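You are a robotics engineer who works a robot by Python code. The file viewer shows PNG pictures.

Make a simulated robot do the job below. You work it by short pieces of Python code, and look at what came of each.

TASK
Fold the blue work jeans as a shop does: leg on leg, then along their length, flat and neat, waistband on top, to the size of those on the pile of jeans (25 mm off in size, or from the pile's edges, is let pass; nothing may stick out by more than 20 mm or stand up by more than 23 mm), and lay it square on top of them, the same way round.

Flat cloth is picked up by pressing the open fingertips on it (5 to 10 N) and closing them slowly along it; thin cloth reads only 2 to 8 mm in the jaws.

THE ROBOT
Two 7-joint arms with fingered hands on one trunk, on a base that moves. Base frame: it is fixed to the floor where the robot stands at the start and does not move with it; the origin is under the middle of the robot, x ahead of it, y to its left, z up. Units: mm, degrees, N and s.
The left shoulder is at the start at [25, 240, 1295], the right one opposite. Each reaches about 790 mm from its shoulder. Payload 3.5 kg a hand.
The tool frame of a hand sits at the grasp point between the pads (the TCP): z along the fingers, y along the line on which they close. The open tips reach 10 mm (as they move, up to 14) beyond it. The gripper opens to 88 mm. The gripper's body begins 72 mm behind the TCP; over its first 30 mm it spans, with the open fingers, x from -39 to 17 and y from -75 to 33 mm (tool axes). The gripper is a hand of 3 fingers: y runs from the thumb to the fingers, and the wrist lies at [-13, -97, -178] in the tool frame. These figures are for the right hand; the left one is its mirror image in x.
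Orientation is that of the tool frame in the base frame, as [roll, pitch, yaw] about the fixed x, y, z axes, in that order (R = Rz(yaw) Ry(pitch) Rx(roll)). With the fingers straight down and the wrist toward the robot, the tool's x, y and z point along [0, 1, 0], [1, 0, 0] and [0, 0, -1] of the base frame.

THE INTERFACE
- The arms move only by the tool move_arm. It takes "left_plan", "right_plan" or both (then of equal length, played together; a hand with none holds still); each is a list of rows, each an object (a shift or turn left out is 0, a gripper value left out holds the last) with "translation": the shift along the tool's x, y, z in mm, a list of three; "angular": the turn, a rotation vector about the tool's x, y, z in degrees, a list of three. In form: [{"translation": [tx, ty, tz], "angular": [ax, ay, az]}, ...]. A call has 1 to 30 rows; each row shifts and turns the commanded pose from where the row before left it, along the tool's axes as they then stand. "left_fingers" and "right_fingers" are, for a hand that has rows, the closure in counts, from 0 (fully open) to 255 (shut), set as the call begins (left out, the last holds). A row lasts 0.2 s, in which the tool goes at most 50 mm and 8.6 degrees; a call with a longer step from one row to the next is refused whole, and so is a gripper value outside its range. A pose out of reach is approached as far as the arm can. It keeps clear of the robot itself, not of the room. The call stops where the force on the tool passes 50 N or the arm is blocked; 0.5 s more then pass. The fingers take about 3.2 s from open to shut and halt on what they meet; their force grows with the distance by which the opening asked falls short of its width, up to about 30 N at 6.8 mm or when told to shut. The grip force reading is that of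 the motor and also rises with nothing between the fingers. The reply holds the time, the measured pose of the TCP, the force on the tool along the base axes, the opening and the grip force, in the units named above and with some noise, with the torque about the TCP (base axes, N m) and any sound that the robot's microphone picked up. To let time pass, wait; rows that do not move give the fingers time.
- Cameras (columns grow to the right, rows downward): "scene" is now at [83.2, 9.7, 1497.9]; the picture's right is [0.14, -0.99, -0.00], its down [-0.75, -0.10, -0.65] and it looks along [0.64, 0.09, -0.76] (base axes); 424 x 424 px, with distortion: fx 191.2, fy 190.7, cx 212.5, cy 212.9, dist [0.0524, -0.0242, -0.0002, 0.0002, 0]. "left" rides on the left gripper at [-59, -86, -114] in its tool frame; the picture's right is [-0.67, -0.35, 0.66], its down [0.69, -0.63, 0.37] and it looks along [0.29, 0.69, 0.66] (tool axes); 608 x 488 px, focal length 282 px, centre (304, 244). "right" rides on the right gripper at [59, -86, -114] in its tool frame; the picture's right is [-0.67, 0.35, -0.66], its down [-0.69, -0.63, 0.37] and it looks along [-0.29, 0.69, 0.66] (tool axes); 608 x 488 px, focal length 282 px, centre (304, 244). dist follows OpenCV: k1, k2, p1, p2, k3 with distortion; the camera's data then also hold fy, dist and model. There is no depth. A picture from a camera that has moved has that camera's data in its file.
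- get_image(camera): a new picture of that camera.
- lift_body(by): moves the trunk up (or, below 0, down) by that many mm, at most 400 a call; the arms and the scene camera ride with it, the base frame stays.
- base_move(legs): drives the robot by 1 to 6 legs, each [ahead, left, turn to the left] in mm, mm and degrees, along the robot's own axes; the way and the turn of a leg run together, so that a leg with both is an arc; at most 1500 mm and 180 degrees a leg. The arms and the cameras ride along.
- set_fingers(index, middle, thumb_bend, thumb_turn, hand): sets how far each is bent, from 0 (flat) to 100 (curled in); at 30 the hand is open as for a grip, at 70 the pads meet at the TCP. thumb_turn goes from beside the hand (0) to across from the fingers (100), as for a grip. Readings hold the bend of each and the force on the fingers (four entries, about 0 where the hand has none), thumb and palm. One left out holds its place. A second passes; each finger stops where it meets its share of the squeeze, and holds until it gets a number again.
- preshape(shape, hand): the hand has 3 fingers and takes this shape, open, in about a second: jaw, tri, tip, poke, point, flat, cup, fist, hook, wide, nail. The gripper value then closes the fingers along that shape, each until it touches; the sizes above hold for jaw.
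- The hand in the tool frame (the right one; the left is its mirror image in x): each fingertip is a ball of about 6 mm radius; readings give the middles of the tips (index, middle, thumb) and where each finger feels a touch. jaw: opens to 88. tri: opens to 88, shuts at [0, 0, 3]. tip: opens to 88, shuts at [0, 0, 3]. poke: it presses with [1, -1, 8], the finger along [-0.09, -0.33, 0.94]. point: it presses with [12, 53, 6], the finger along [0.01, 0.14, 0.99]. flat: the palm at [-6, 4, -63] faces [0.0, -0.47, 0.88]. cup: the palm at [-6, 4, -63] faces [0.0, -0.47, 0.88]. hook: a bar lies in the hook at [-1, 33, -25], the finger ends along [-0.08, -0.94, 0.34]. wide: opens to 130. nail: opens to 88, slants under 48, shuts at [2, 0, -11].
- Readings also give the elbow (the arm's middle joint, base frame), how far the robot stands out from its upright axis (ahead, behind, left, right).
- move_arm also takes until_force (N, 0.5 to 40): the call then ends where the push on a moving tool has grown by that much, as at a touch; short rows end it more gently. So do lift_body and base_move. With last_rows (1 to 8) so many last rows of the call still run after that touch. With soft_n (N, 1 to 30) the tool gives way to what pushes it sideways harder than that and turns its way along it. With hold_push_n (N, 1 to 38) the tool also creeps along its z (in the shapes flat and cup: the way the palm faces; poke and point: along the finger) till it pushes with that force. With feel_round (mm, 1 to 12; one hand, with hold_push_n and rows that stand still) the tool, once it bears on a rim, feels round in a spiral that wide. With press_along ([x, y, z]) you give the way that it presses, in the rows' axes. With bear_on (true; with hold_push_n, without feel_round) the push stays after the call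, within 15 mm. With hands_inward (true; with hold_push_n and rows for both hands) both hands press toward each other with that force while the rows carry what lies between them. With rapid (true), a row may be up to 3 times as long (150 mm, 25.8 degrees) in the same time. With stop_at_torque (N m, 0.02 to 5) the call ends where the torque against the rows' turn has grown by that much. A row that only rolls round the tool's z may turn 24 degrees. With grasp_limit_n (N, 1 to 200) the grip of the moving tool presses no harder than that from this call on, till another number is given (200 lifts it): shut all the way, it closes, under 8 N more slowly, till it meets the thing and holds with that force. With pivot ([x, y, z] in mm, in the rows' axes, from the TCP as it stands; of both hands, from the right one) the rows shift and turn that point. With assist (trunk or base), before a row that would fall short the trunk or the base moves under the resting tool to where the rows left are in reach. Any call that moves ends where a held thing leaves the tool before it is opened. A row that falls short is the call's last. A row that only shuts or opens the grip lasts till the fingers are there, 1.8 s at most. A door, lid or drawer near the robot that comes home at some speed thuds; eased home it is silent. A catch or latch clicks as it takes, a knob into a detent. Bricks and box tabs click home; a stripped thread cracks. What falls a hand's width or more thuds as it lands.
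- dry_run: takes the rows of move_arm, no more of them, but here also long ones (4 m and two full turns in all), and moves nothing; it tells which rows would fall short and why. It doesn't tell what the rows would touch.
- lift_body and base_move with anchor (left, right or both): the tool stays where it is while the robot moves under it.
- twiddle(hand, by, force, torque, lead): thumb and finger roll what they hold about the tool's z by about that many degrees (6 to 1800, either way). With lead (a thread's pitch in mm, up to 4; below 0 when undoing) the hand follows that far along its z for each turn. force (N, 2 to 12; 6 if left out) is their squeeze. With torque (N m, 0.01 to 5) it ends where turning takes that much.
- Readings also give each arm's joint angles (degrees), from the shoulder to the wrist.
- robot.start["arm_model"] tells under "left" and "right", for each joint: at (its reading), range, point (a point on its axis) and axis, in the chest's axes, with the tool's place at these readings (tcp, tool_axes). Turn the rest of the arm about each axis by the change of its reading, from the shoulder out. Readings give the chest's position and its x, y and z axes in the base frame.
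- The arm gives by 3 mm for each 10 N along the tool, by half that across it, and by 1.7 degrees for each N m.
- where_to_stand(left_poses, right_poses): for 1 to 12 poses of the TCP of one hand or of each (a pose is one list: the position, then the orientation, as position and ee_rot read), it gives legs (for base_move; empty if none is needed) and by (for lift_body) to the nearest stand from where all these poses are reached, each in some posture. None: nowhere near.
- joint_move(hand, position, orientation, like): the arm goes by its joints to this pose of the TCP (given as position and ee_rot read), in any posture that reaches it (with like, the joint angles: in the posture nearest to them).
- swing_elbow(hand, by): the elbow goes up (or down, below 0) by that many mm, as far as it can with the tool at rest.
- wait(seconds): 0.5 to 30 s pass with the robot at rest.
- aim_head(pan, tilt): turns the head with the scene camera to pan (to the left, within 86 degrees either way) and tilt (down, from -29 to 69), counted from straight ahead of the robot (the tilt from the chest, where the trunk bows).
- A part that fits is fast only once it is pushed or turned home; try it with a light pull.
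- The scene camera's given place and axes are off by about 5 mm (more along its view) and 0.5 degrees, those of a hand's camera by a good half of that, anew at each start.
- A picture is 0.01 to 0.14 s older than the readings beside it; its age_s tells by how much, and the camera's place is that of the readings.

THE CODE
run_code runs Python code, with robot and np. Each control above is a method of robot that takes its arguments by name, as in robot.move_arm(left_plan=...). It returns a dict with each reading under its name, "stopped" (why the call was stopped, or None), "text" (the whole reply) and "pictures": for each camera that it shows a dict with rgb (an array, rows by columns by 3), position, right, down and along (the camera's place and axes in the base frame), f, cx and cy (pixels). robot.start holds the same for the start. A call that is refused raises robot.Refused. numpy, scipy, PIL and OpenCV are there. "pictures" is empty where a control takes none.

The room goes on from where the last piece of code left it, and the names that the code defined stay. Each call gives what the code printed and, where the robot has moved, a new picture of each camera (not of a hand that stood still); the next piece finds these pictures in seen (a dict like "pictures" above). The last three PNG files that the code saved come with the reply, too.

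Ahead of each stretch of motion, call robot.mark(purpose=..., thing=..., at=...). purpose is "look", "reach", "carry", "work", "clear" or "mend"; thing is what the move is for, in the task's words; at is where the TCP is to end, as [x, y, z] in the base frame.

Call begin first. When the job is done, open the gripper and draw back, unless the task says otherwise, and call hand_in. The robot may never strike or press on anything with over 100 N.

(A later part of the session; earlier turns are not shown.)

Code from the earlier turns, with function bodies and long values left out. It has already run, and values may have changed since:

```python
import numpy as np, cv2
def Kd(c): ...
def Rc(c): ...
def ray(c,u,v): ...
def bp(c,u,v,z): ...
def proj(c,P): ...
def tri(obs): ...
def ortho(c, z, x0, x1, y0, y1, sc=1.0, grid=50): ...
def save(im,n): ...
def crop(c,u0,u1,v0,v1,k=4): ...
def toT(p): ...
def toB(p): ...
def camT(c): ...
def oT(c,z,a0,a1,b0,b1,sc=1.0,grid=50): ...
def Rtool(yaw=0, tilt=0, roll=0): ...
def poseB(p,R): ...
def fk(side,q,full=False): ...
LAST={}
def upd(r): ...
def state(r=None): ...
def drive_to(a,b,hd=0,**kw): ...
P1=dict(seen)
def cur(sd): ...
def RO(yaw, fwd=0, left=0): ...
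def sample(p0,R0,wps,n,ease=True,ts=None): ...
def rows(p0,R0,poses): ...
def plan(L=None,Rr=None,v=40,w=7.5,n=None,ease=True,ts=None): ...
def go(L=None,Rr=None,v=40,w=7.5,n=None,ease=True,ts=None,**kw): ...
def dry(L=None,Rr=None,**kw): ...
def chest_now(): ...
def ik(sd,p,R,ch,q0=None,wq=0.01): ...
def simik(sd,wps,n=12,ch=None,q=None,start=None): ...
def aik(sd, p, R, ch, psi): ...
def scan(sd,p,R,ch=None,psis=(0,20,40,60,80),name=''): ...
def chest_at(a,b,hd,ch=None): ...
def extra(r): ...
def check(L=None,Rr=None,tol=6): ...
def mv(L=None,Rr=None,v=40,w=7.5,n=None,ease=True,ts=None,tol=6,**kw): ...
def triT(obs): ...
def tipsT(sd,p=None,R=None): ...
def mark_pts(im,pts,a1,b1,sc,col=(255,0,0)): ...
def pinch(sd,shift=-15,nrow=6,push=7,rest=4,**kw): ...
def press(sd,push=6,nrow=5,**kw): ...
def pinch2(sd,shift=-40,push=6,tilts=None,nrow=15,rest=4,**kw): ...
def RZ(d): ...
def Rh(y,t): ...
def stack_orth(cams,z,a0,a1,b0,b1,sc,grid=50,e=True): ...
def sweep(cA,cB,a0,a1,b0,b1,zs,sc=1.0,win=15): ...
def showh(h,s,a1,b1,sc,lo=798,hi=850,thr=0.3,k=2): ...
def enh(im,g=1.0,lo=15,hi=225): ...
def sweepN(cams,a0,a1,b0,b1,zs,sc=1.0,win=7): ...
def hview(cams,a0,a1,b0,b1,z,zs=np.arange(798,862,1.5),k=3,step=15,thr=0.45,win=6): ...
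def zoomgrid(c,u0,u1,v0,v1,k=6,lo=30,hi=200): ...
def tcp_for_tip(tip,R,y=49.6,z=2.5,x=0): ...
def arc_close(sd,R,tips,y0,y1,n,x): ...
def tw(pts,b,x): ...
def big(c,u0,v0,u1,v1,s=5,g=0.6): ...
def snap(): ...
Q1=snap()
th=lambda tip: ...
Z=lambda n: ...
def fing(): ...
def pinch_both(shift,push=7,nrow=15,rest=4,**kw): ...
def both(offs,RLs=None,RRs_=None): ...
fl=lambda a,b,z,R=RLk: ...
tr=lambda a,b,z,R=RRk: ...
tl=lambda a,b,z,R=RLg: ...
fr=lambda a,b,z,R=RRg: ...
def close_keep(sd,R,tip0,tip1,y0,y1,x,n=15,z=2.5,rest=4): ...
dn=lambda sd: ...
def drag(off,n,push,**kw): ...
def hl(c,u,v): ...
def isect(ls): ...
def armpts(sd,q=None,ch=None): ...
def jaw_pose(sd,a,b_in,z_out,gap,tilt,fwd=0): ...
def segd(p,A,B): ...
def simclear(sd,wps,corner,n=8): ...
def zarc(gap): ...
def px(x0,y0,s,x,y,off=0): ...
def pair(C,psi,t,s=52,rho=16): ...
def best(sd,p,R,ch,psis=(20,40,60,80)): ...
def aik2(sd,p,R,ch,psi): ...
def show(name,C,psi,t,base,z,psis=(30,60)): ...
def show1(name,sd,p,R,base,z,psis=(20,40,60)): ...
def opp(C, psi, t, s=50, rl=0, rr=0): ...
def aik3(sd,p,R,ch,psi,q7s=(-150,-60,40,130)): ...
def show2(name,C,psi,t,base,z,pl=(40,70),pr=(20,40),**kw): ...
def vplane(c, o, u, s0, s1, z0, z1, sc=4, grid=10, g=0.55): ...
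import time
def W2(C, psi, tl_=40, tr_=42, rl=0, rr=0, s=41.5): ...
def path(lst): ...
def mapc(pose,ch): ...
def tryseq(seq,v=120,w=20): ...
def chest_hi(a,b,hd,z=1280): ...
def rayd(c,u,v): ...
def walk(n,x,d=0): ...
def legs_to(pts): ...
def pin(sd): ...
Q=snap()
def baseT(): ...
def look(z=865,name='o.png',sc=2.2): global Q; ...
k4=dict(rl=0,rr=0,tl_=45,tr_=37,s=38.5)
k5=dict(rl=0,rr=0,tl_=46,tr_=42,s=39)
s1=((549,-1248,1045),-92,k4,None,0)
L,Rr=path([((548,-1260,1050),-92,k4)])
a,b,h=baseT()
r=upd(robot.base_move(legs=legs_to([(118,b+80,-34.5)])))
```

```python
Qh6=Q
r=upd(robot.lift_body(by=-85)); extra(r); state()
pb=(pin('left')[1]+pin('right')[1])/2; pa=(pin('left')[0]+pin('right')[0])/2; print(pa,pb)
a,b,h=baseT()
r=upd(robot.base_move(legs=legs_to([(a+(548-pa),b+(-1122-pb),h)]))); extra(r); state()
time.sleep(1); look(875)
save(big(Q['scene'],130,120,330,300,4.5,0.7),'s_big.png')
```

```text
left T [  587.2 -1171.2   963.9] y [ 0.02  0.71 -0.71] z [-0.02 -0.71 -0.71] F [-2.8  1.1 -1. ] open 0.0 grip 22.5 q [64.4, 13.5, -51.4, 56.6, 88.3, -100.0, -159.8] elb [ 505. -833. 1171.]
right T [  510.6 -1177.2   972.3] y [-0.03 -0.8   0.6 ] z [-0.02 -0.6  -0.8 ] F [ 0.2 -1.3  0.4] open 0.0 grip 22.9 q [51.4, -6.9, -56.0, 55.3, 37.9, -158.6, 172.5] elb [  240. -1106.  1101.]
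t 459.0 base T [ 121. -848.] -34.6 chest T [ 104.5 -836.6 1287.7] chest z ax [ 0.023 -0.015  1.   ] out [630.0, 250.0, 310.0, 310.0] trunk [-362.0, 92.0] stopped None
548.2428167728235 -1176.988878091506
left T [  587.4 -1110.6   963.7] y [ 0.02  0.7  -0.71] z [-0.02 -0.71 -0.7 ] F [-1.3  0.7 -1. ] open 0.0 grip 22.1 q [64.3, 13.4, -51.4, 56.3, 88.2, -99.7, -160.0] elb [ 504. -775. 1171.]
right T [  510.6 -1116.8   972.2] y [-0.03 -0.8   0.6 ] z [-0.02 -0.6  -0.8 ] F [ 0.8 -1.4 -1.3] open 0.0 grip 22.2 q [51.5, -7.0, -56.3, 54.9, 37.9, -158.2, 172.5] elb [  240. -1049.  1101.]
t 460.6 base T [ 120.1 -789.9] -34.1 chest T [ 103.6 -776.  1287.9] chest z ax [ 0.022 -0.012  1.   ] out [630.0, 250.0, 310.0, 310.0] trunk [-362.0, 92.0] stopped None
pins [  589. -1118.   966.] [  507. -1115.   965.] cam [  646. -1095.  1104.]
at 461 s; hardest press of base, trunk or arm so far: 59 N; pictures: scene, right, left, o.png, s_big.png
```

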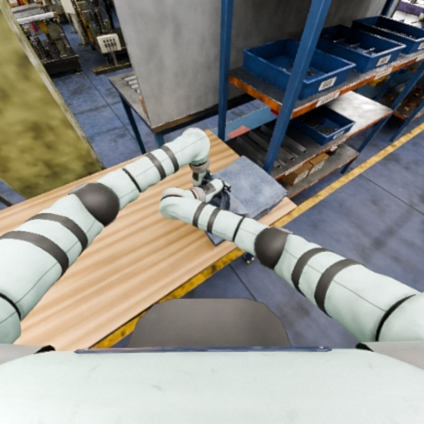

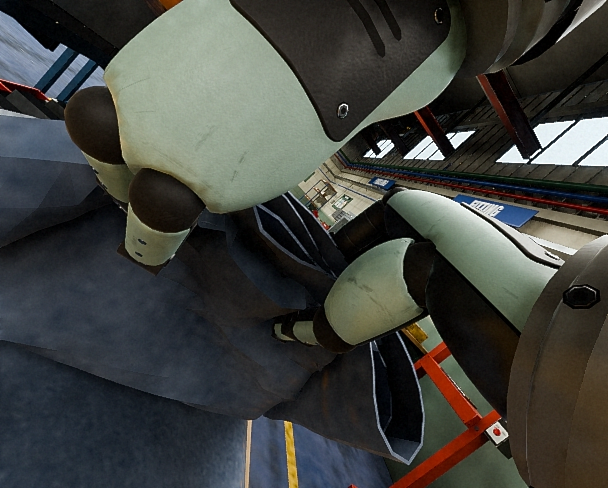

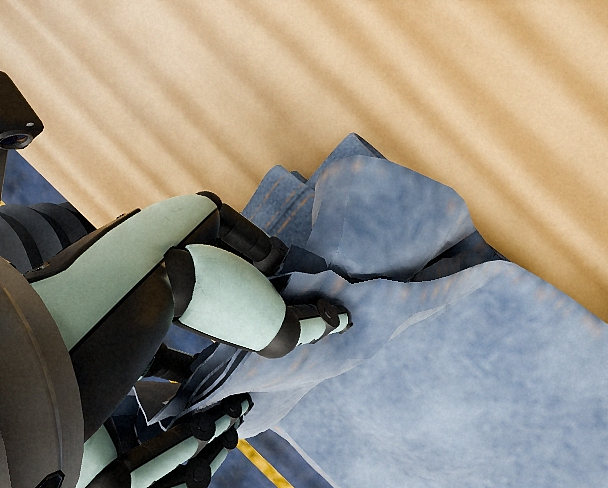

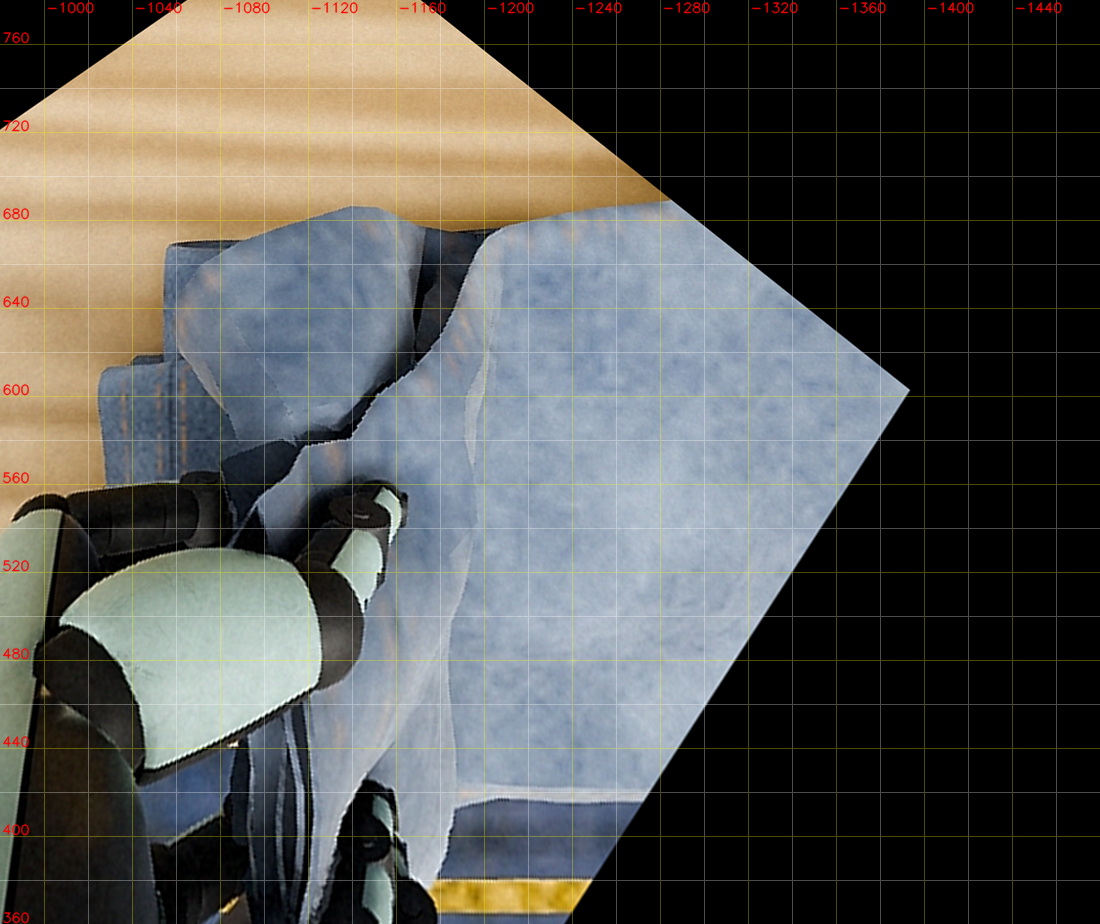

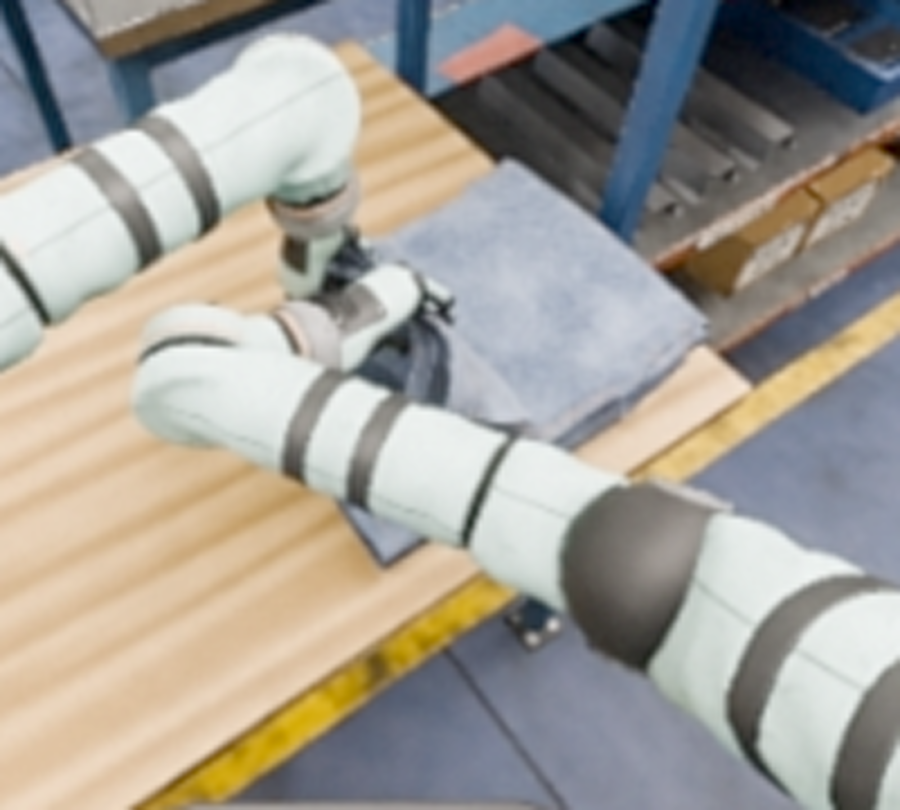

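```python
Qh7=Q
cS=camT(Q['scene']); print(cS['position'])
print('table near-right corner',np.round(bp(cS,130+750/4.5-0.5,120+387/4.5-0.5,800)),'far-right',np.round(bp(cS,130+352/4.5-.5,120+41/4.5-.5,800)))
for z in (865,875,885): print(z,'far corner',np.round(bp(cS,130+507/4.5-.5,120+157/4.5-.5,z)),'near corner',np.round(bp(cS,130+708/4.5-.5,120+325/4.5-.5,z)))
save(oT(Q['scene'],875,360,780,-1480,-980,2.2,20),'o.png')
save(oT(Q1['scene'],850,360,780,-1480,-980,2.2,20),'o1.png')
save(oT(P1['scene'],850,360,780,-1480,-980,2.2,20),'o2.png')
```

```text
[ 185.88775713 -835.01055188 1483.3       ]
table near-right corner [  386. -1413.   800.] far-right [ 1075. -1405.   800.]
865 far corner [  723. -1374.   865.] near corner [  437. -1379.   865.]
875 far corner [  715. -1365.   875.] near corner [  433. -1371.   875.]
885 far corner [  706. -1357.   885.] near corner [  429. -1362.   885.]
at 461 s; hardest press of base, trunk or arm so far: 59 N; pictures: o.png, o1.png, o2.png
```

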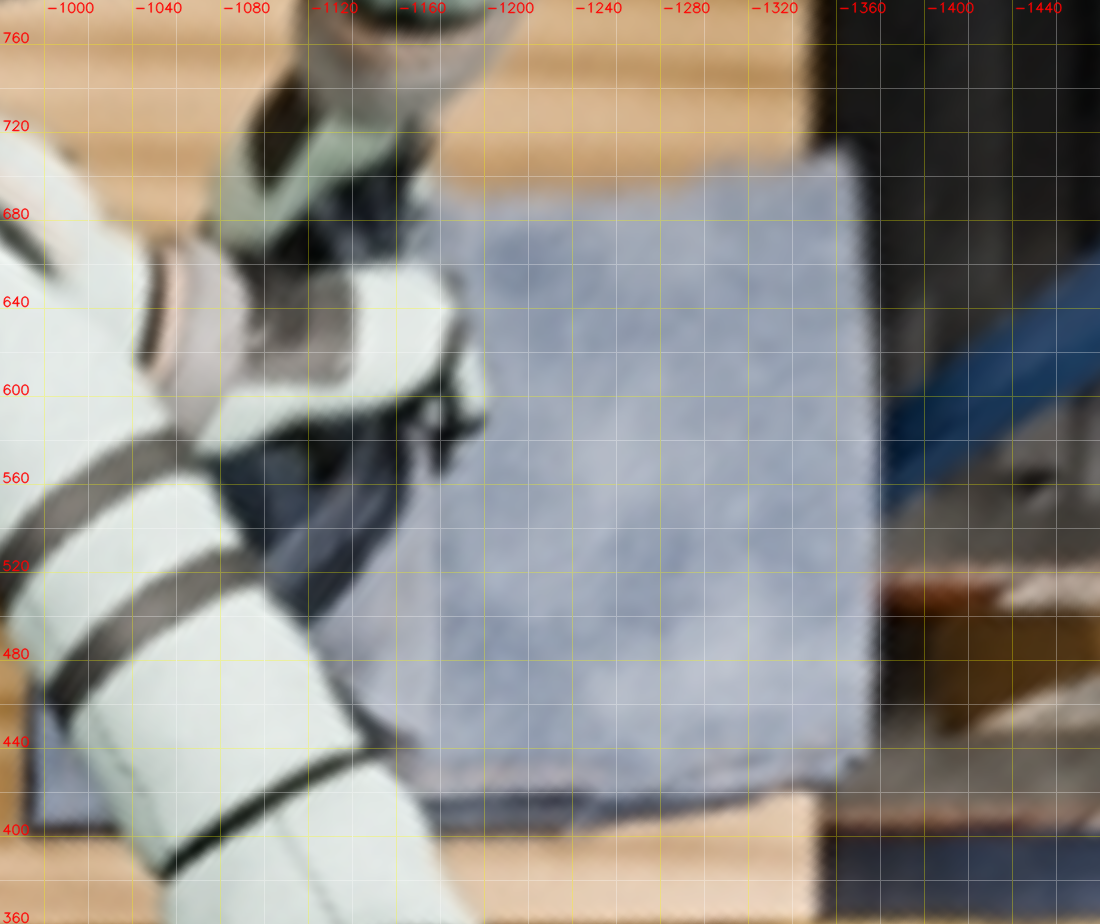

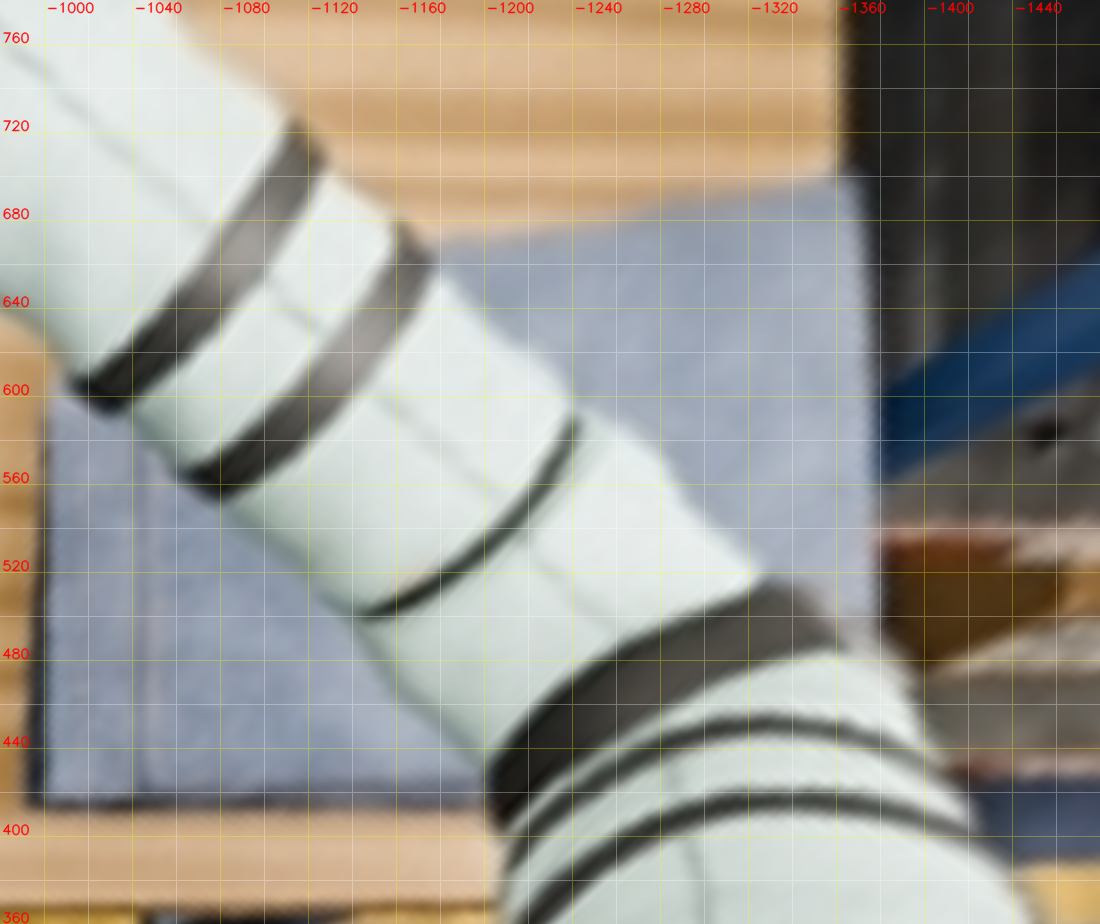

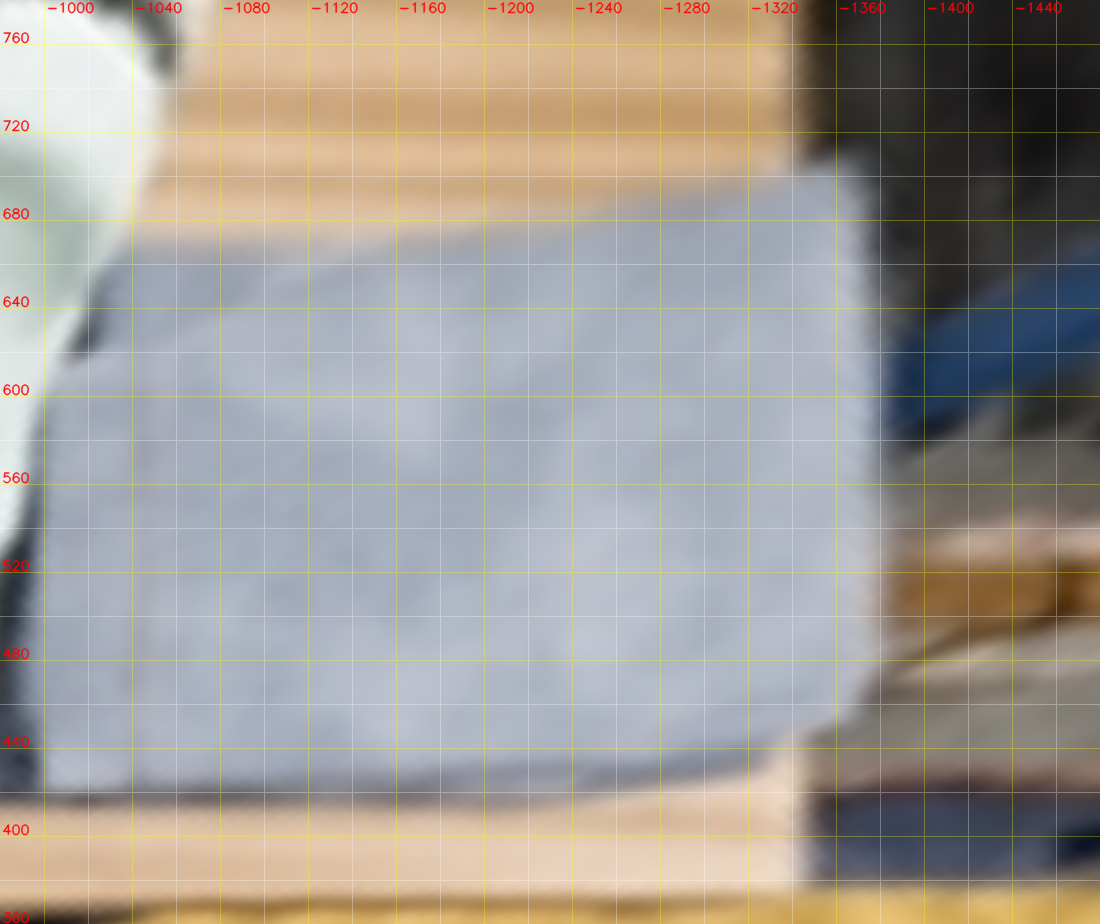

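```python
r=upd(robot.lift_body(by=-70)); extra(r); state()
pb=(pin('left')[1]+pin('right')[1])/2; pa=(pin('left')[0]+pin('right')[0])/2; print(pa,pb,pin('left'),pin('right'))
a,b,h=baseT()
r=upd(robot.base_move(legs=legs_to([(a+(548-pa),b+(-1076-pb),h)]))); extra(r); state()
time.sleep(1); look(880)
save(oT(Q['scene'],875,360,780,-1480,-980,2.2,20),'o1.png')
```

```text
left T [  586.5 -1112.5   894.4] y [ 0.02  0.7  -0.71] z [-0.02 -0.71 -0.7 ] F [-1.1  0.5  3.1] open 0.0 grip 22.3 q [64.2, 15.7, -49.6, 63.4, 88.0, -103.6, -155.3] elb [ 519. -771. 1087.]
right T [  510.6 -1118.1   905.7] y [-0.03 -0.8   0.6 ] z [-0.01 -0.6  -0.8 ] F [1.5 0.2 7.1] open 0.0 grip 21.7 q [49.8, -7.1, -52.1, 60.8, 34.7, -164.2, 172.9] elb [  240. -1052.  1013.]
t 462.6 base T [ 120.1 -790.2] -34.1 chest T [ 114.7 -787.1 1216.8] chest z ax [ 0.061 -0.04   0.997] out [630.0, 250.0, 320.0, 310.0] trunk [-292.0, 162.0] stopped None
548.0995800906887 -1118.249218462146 [  588.44597755 -1120.12925664   896.55692229] [  507.75318263 -1116.36918028   899.34365968]
left T [  587.1 -1068.1   893.7] y [ 0.02  0.71 -0.71] z [-0.02 -0.71 -0.71] F [-3.3  0.  -0.2] open 0.0 grip 21.7 q [64.4, 15.5, -49.7, 63.0, 88.1, -103.7, -155.4] elb [ 520. -729. 1088.]
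right T [  510.6 -1074.9   903. ] y [-0.03 -0.8   0.59] z [-0.02 -0.59 -0.8 ] F [ 1.1 -0.6  1.8] open 0.0 grip 22.6 q [49.7, -6.8, -52.2, 60.8, 34.9, -163.6, 172.8] elb [  240. -1009.  1012.]
t 464.1 base T [ 119.8 -748.9] -34.3 chest T [ 115.  -743.  1216.9] chest z ax [ 0.061 -0.04   0.997] out [630.0, 260.0, 320.0, 310.0] trunk [-292.0, 162.0] stopped None
pins [  590. -1076.   896.] [  508. -1073.   897.] cam [  646. -1052.  1034.]
at 465 s; hardest press of base, trunk or arm so far: 59 N; pictures: scene, right, left, o.png, o1.png
```

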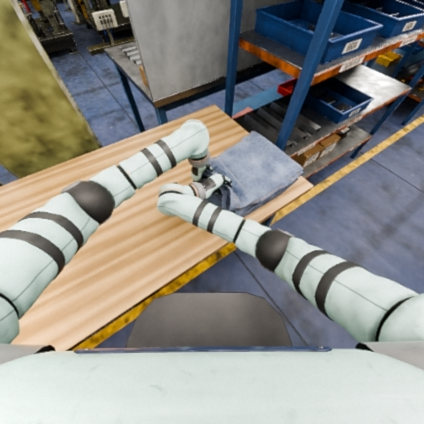

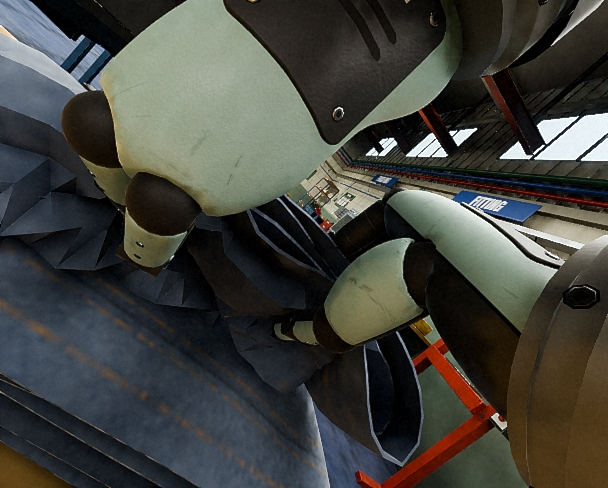

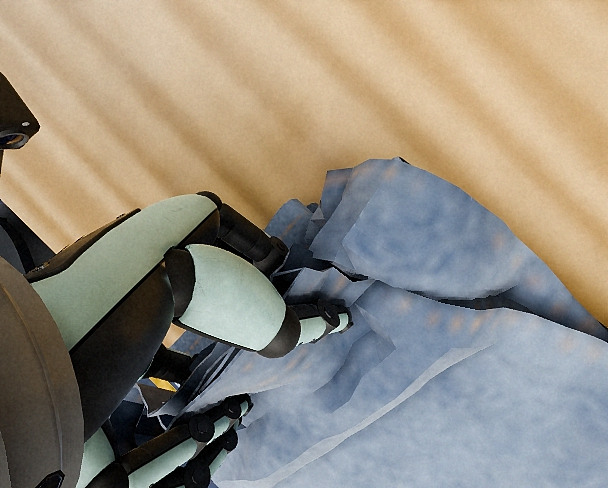

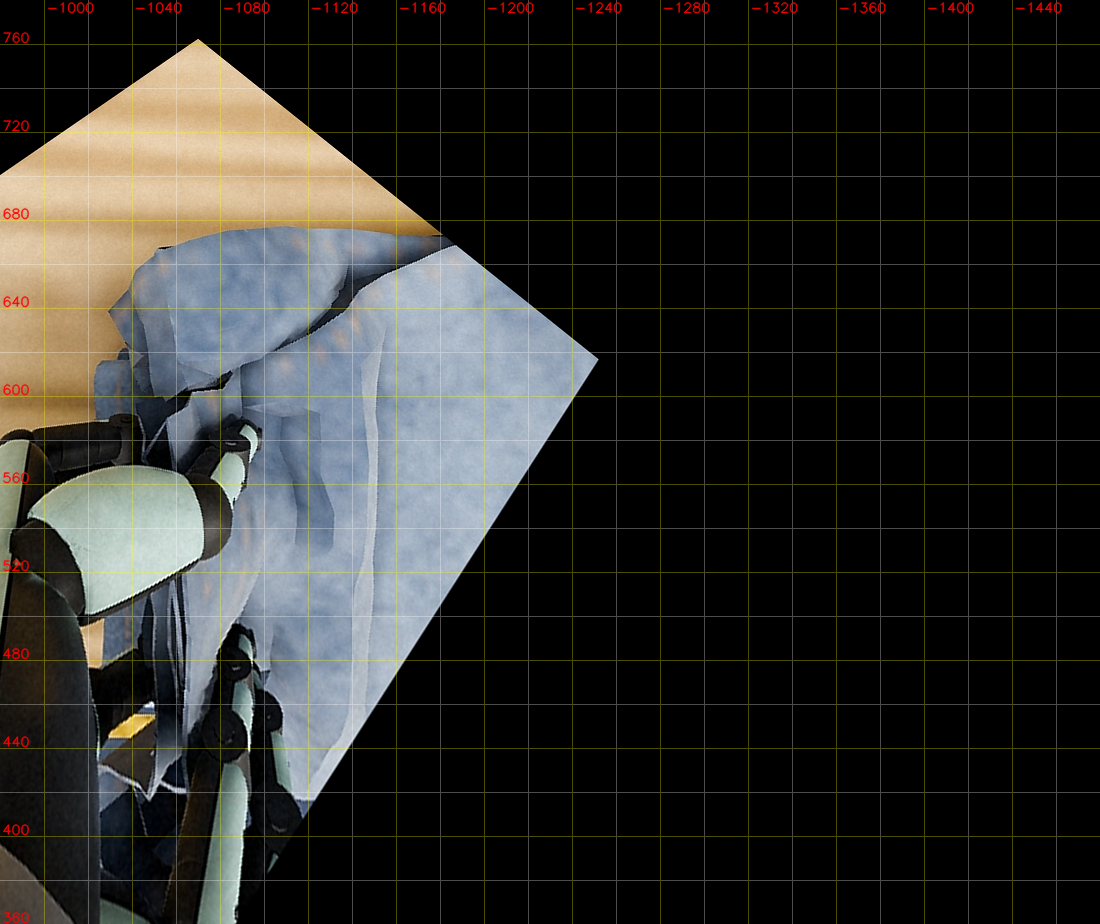

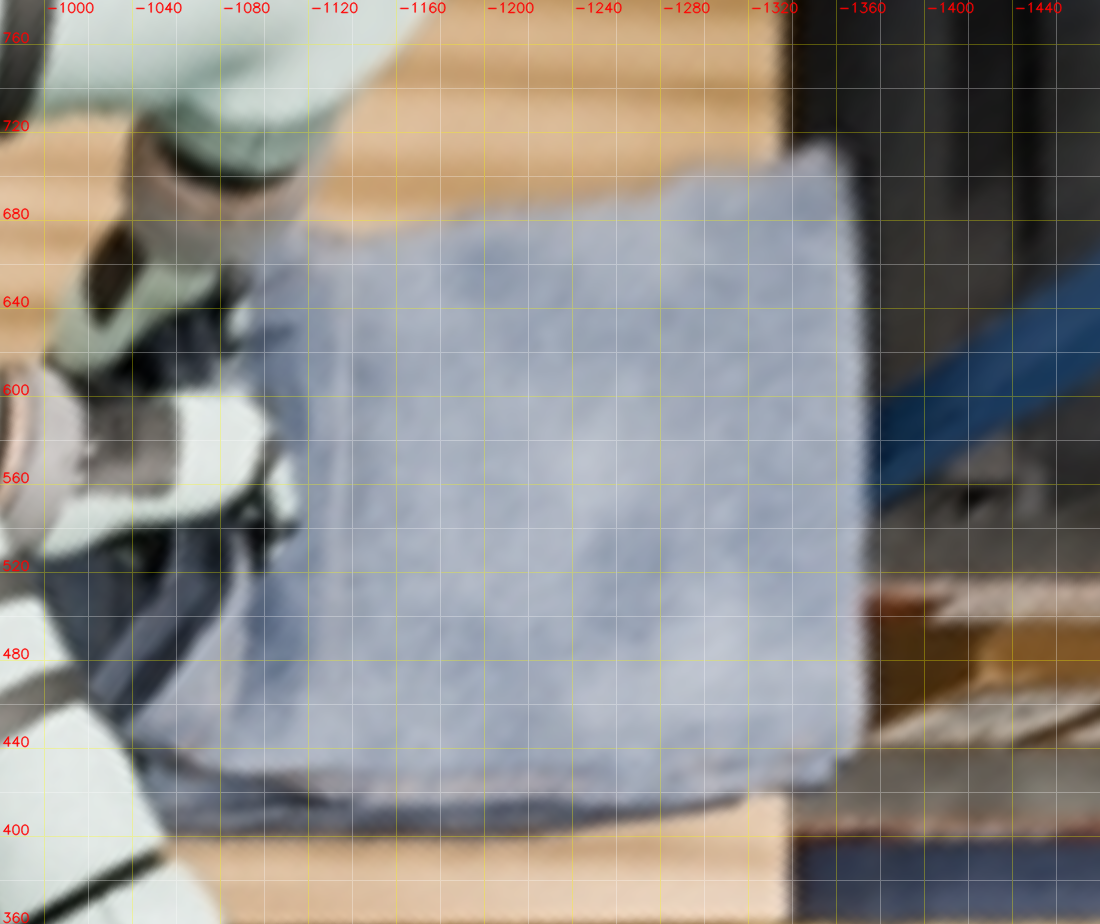

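```python
Qh8=Q
save(big(Q['right'],0,80,440,488,2.8,0.45),'r_big.png')
save(big(Q['left'],200,140,560,488,3.2,0.85),'l_big.png')
print(camT(Q['right'])['position'])
```

```text
[ 573.64058241 -941.24918178  943.9       ]
at 465 s; hardest press of base, trunk or arm so far: 59 N; pictures: r_big.png, l_big.png
```

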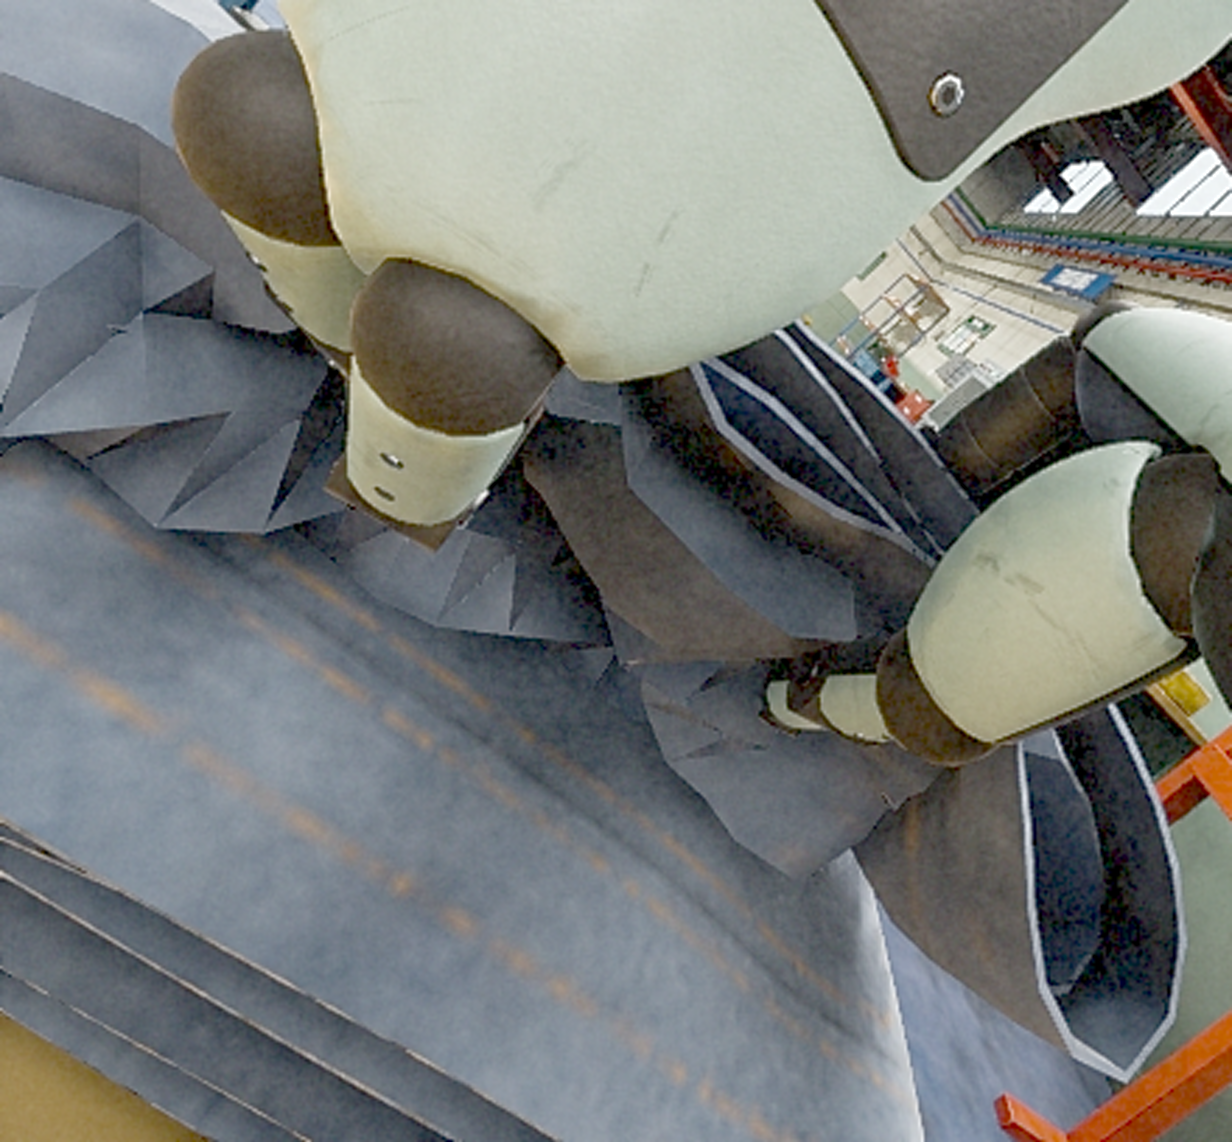

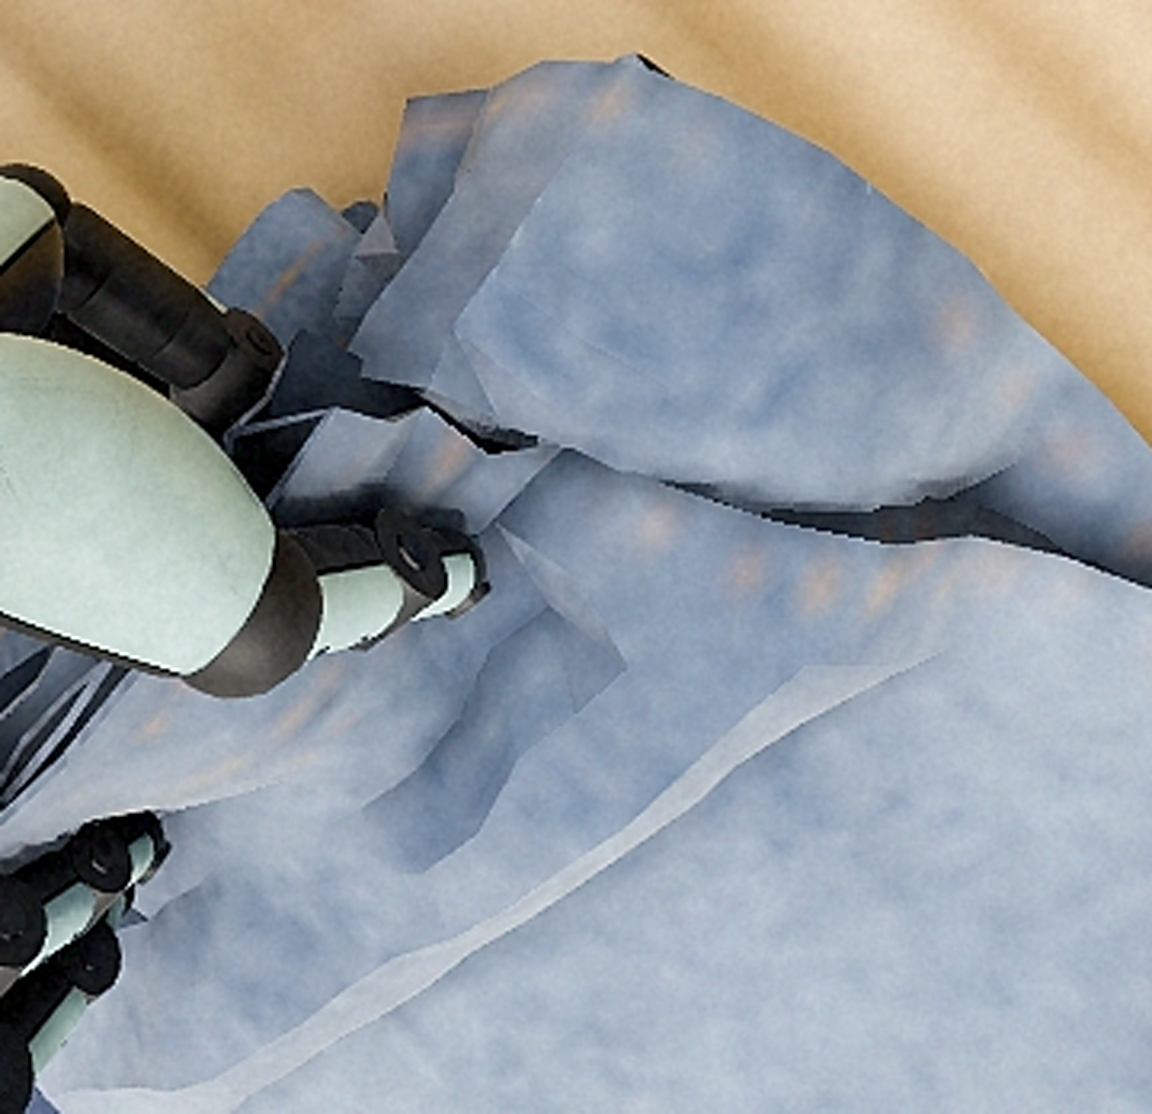

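```python
k6=dict(rl=0,rr=0,tl_=45,tr_=37,s=38.5)
L,Rr=path([((548,-1078,920),-91,k6),((548,-1099,952),-91,k6)])
robot.mark(purpose='mend',thing='buckled bottom layer of the blue jeans',at=[float(x) for x in toB(Rr[-1][0])])
r=mv(L,Rr,n=7)
time.sleep(.5); look(880)
save(big(Q['right'],0,80,440,488,2.5,0.45),'r_big.png')
save(oT(Q['scene'],875,360,780,-1480,-980,2.2,20),'o1.png')
```

```text
left T [  585.5 -1095.5   949. ] y [ 0.01  0.71 -0.7 ] z [-0.01 -0.7  -0.71] F [-0.1  1.7 -1.6] open 0.0 grip 22.6 q [71.8, 13.5, -48.2, 59.5, 94.0, -109.6, -151.3] elb [ 519. -755. 1122.]
right T [  509.  -1102.2   957.5] y [-0.02 -0.8   0.6 ] z [-0.01 -0.6  -0.8 ] F [ 1.6 -1.  -0.3] open 0.0 grip 21.9 q [48.4, -4.3, -44.4, 72.3, 27.3, -165.5, 160.5] elb [  234. -1024.  1009.]
t 466.5 base T [ 119.8 -749.1] -34.3 chest T [ 115.7 -745.8 1216.9] chest z ax [ 0.062 -0.042  0.997] out [640.0, 260.0, 310.0, 310.0] trunk [-292.0, 162.0] stopped None
pins [  588. -1103.   951.] [  506. -1100.   951.] cam [  644. -1077.  1090.]
at 467 s; hardest press of base, trunk or arm so far: 59 N; pictures: scene, right, left, o.png, r_big.png, o1.png
```

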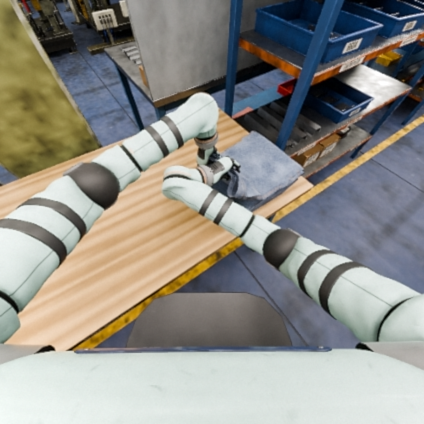

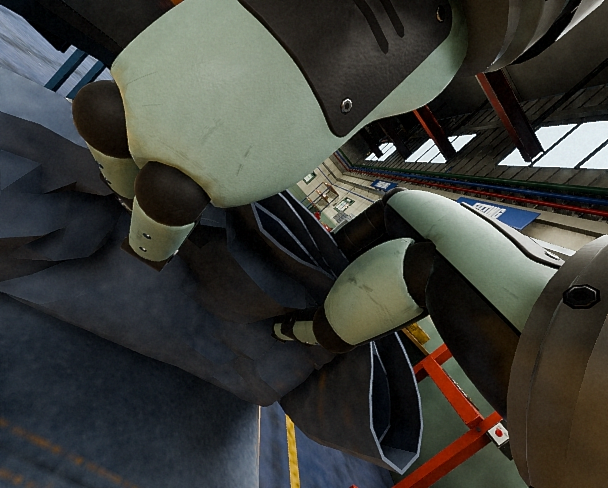

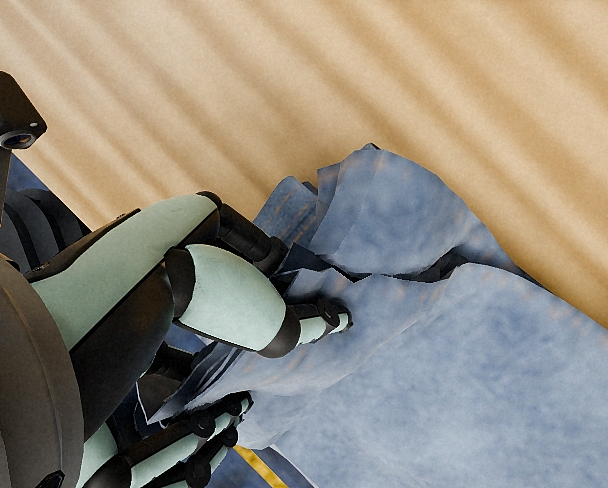

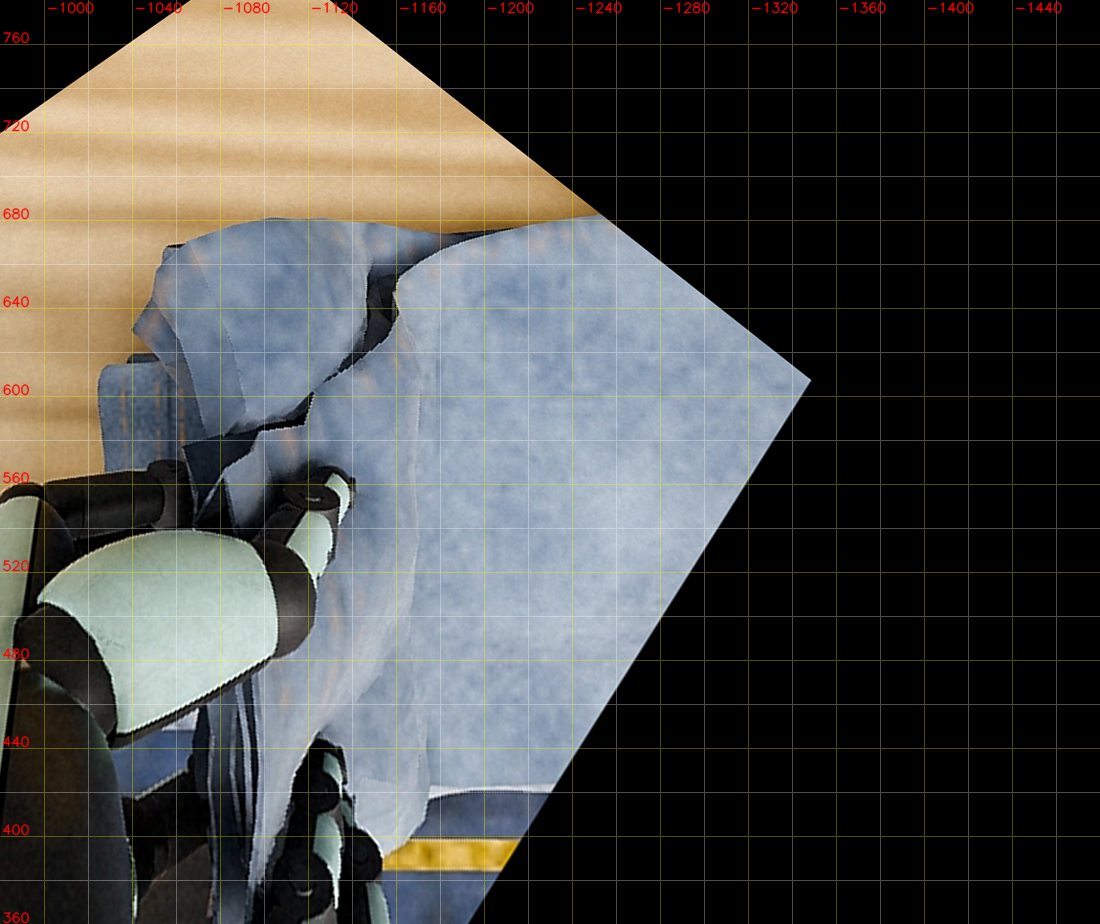

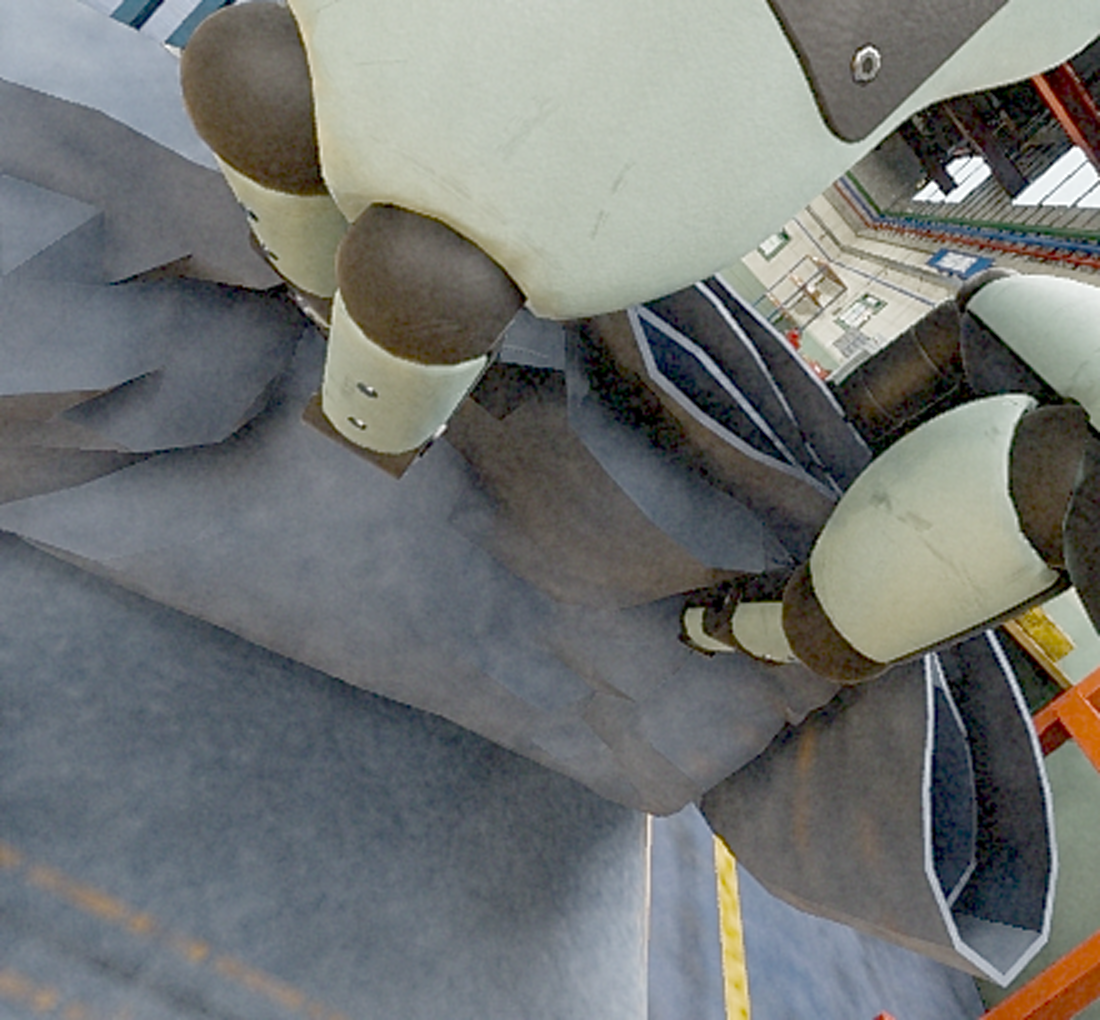

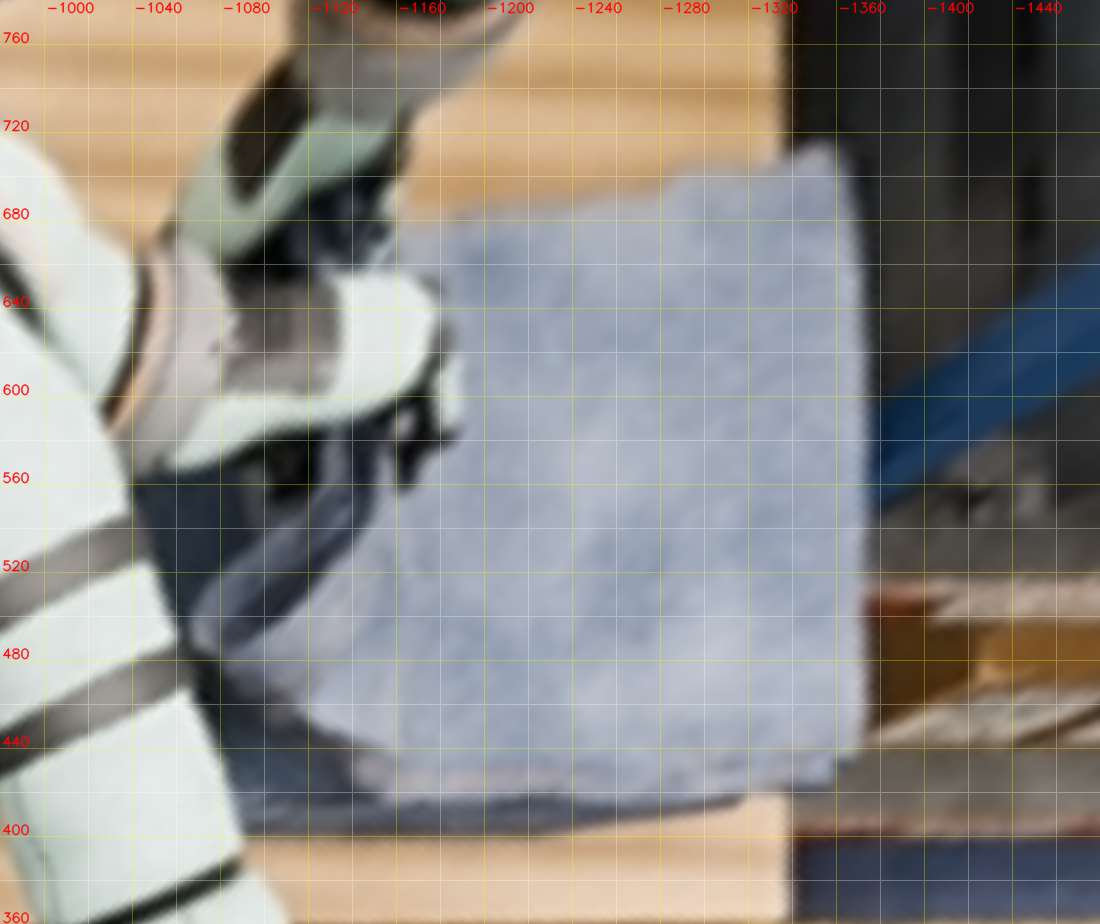

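```python
cR=camT(Q['right']); print(cR['position'])
for u,v in [(0,292),(50,312),(100,335),(175,367),(215,385),(255,404),(275,402)]:
    print((u,v),np.round(bp(cR,u,v,852)),np.round(bp(cR,u,v,862)))
# pile waistband seam and edge for reference
for u,v in [(0,421),(60,455),(100,478)]: print('seam',np.round(bp(cR,u,v,850)))
save(vplane(Q['right'],(0,-1100),(1,0),720,400,830,1020,sc=3.5,g=0.45),'vp.png')
save(big(Q['scene'],170,120,320,240,7,0.8),'s_big.png')
```

```text
[ 570.93177461 -966.19056026  996.8       ]
(0, 292) [  613. -1112.   852.] [  610. -1102.   862.]
(50, 312) [  591. -1119.   852.] [  590. -1108.   862.]
(100, 335) [  564. -1124.   852.] [  564. -1113.   862.]
(175, 367) [  513. -1137.   852.] [  517. -1125.   862.]
(215, 385) [  479. -1144.   852.] [  485. -1132.   862.]
(255, 404) [  437. -1152.   852.] [  446. -1139.   862.]
(275, 402) [  413. -1169.   852.] [  424. -1155.   862.]
seam [  569. -1065.   850.]
seam [  543. -1064.   850.]
seam [  524. -1063.   850.]
at 467 s; hardest press of base, trunk or arm so far: 59 N; pictures: vp.png, s_big.png
```

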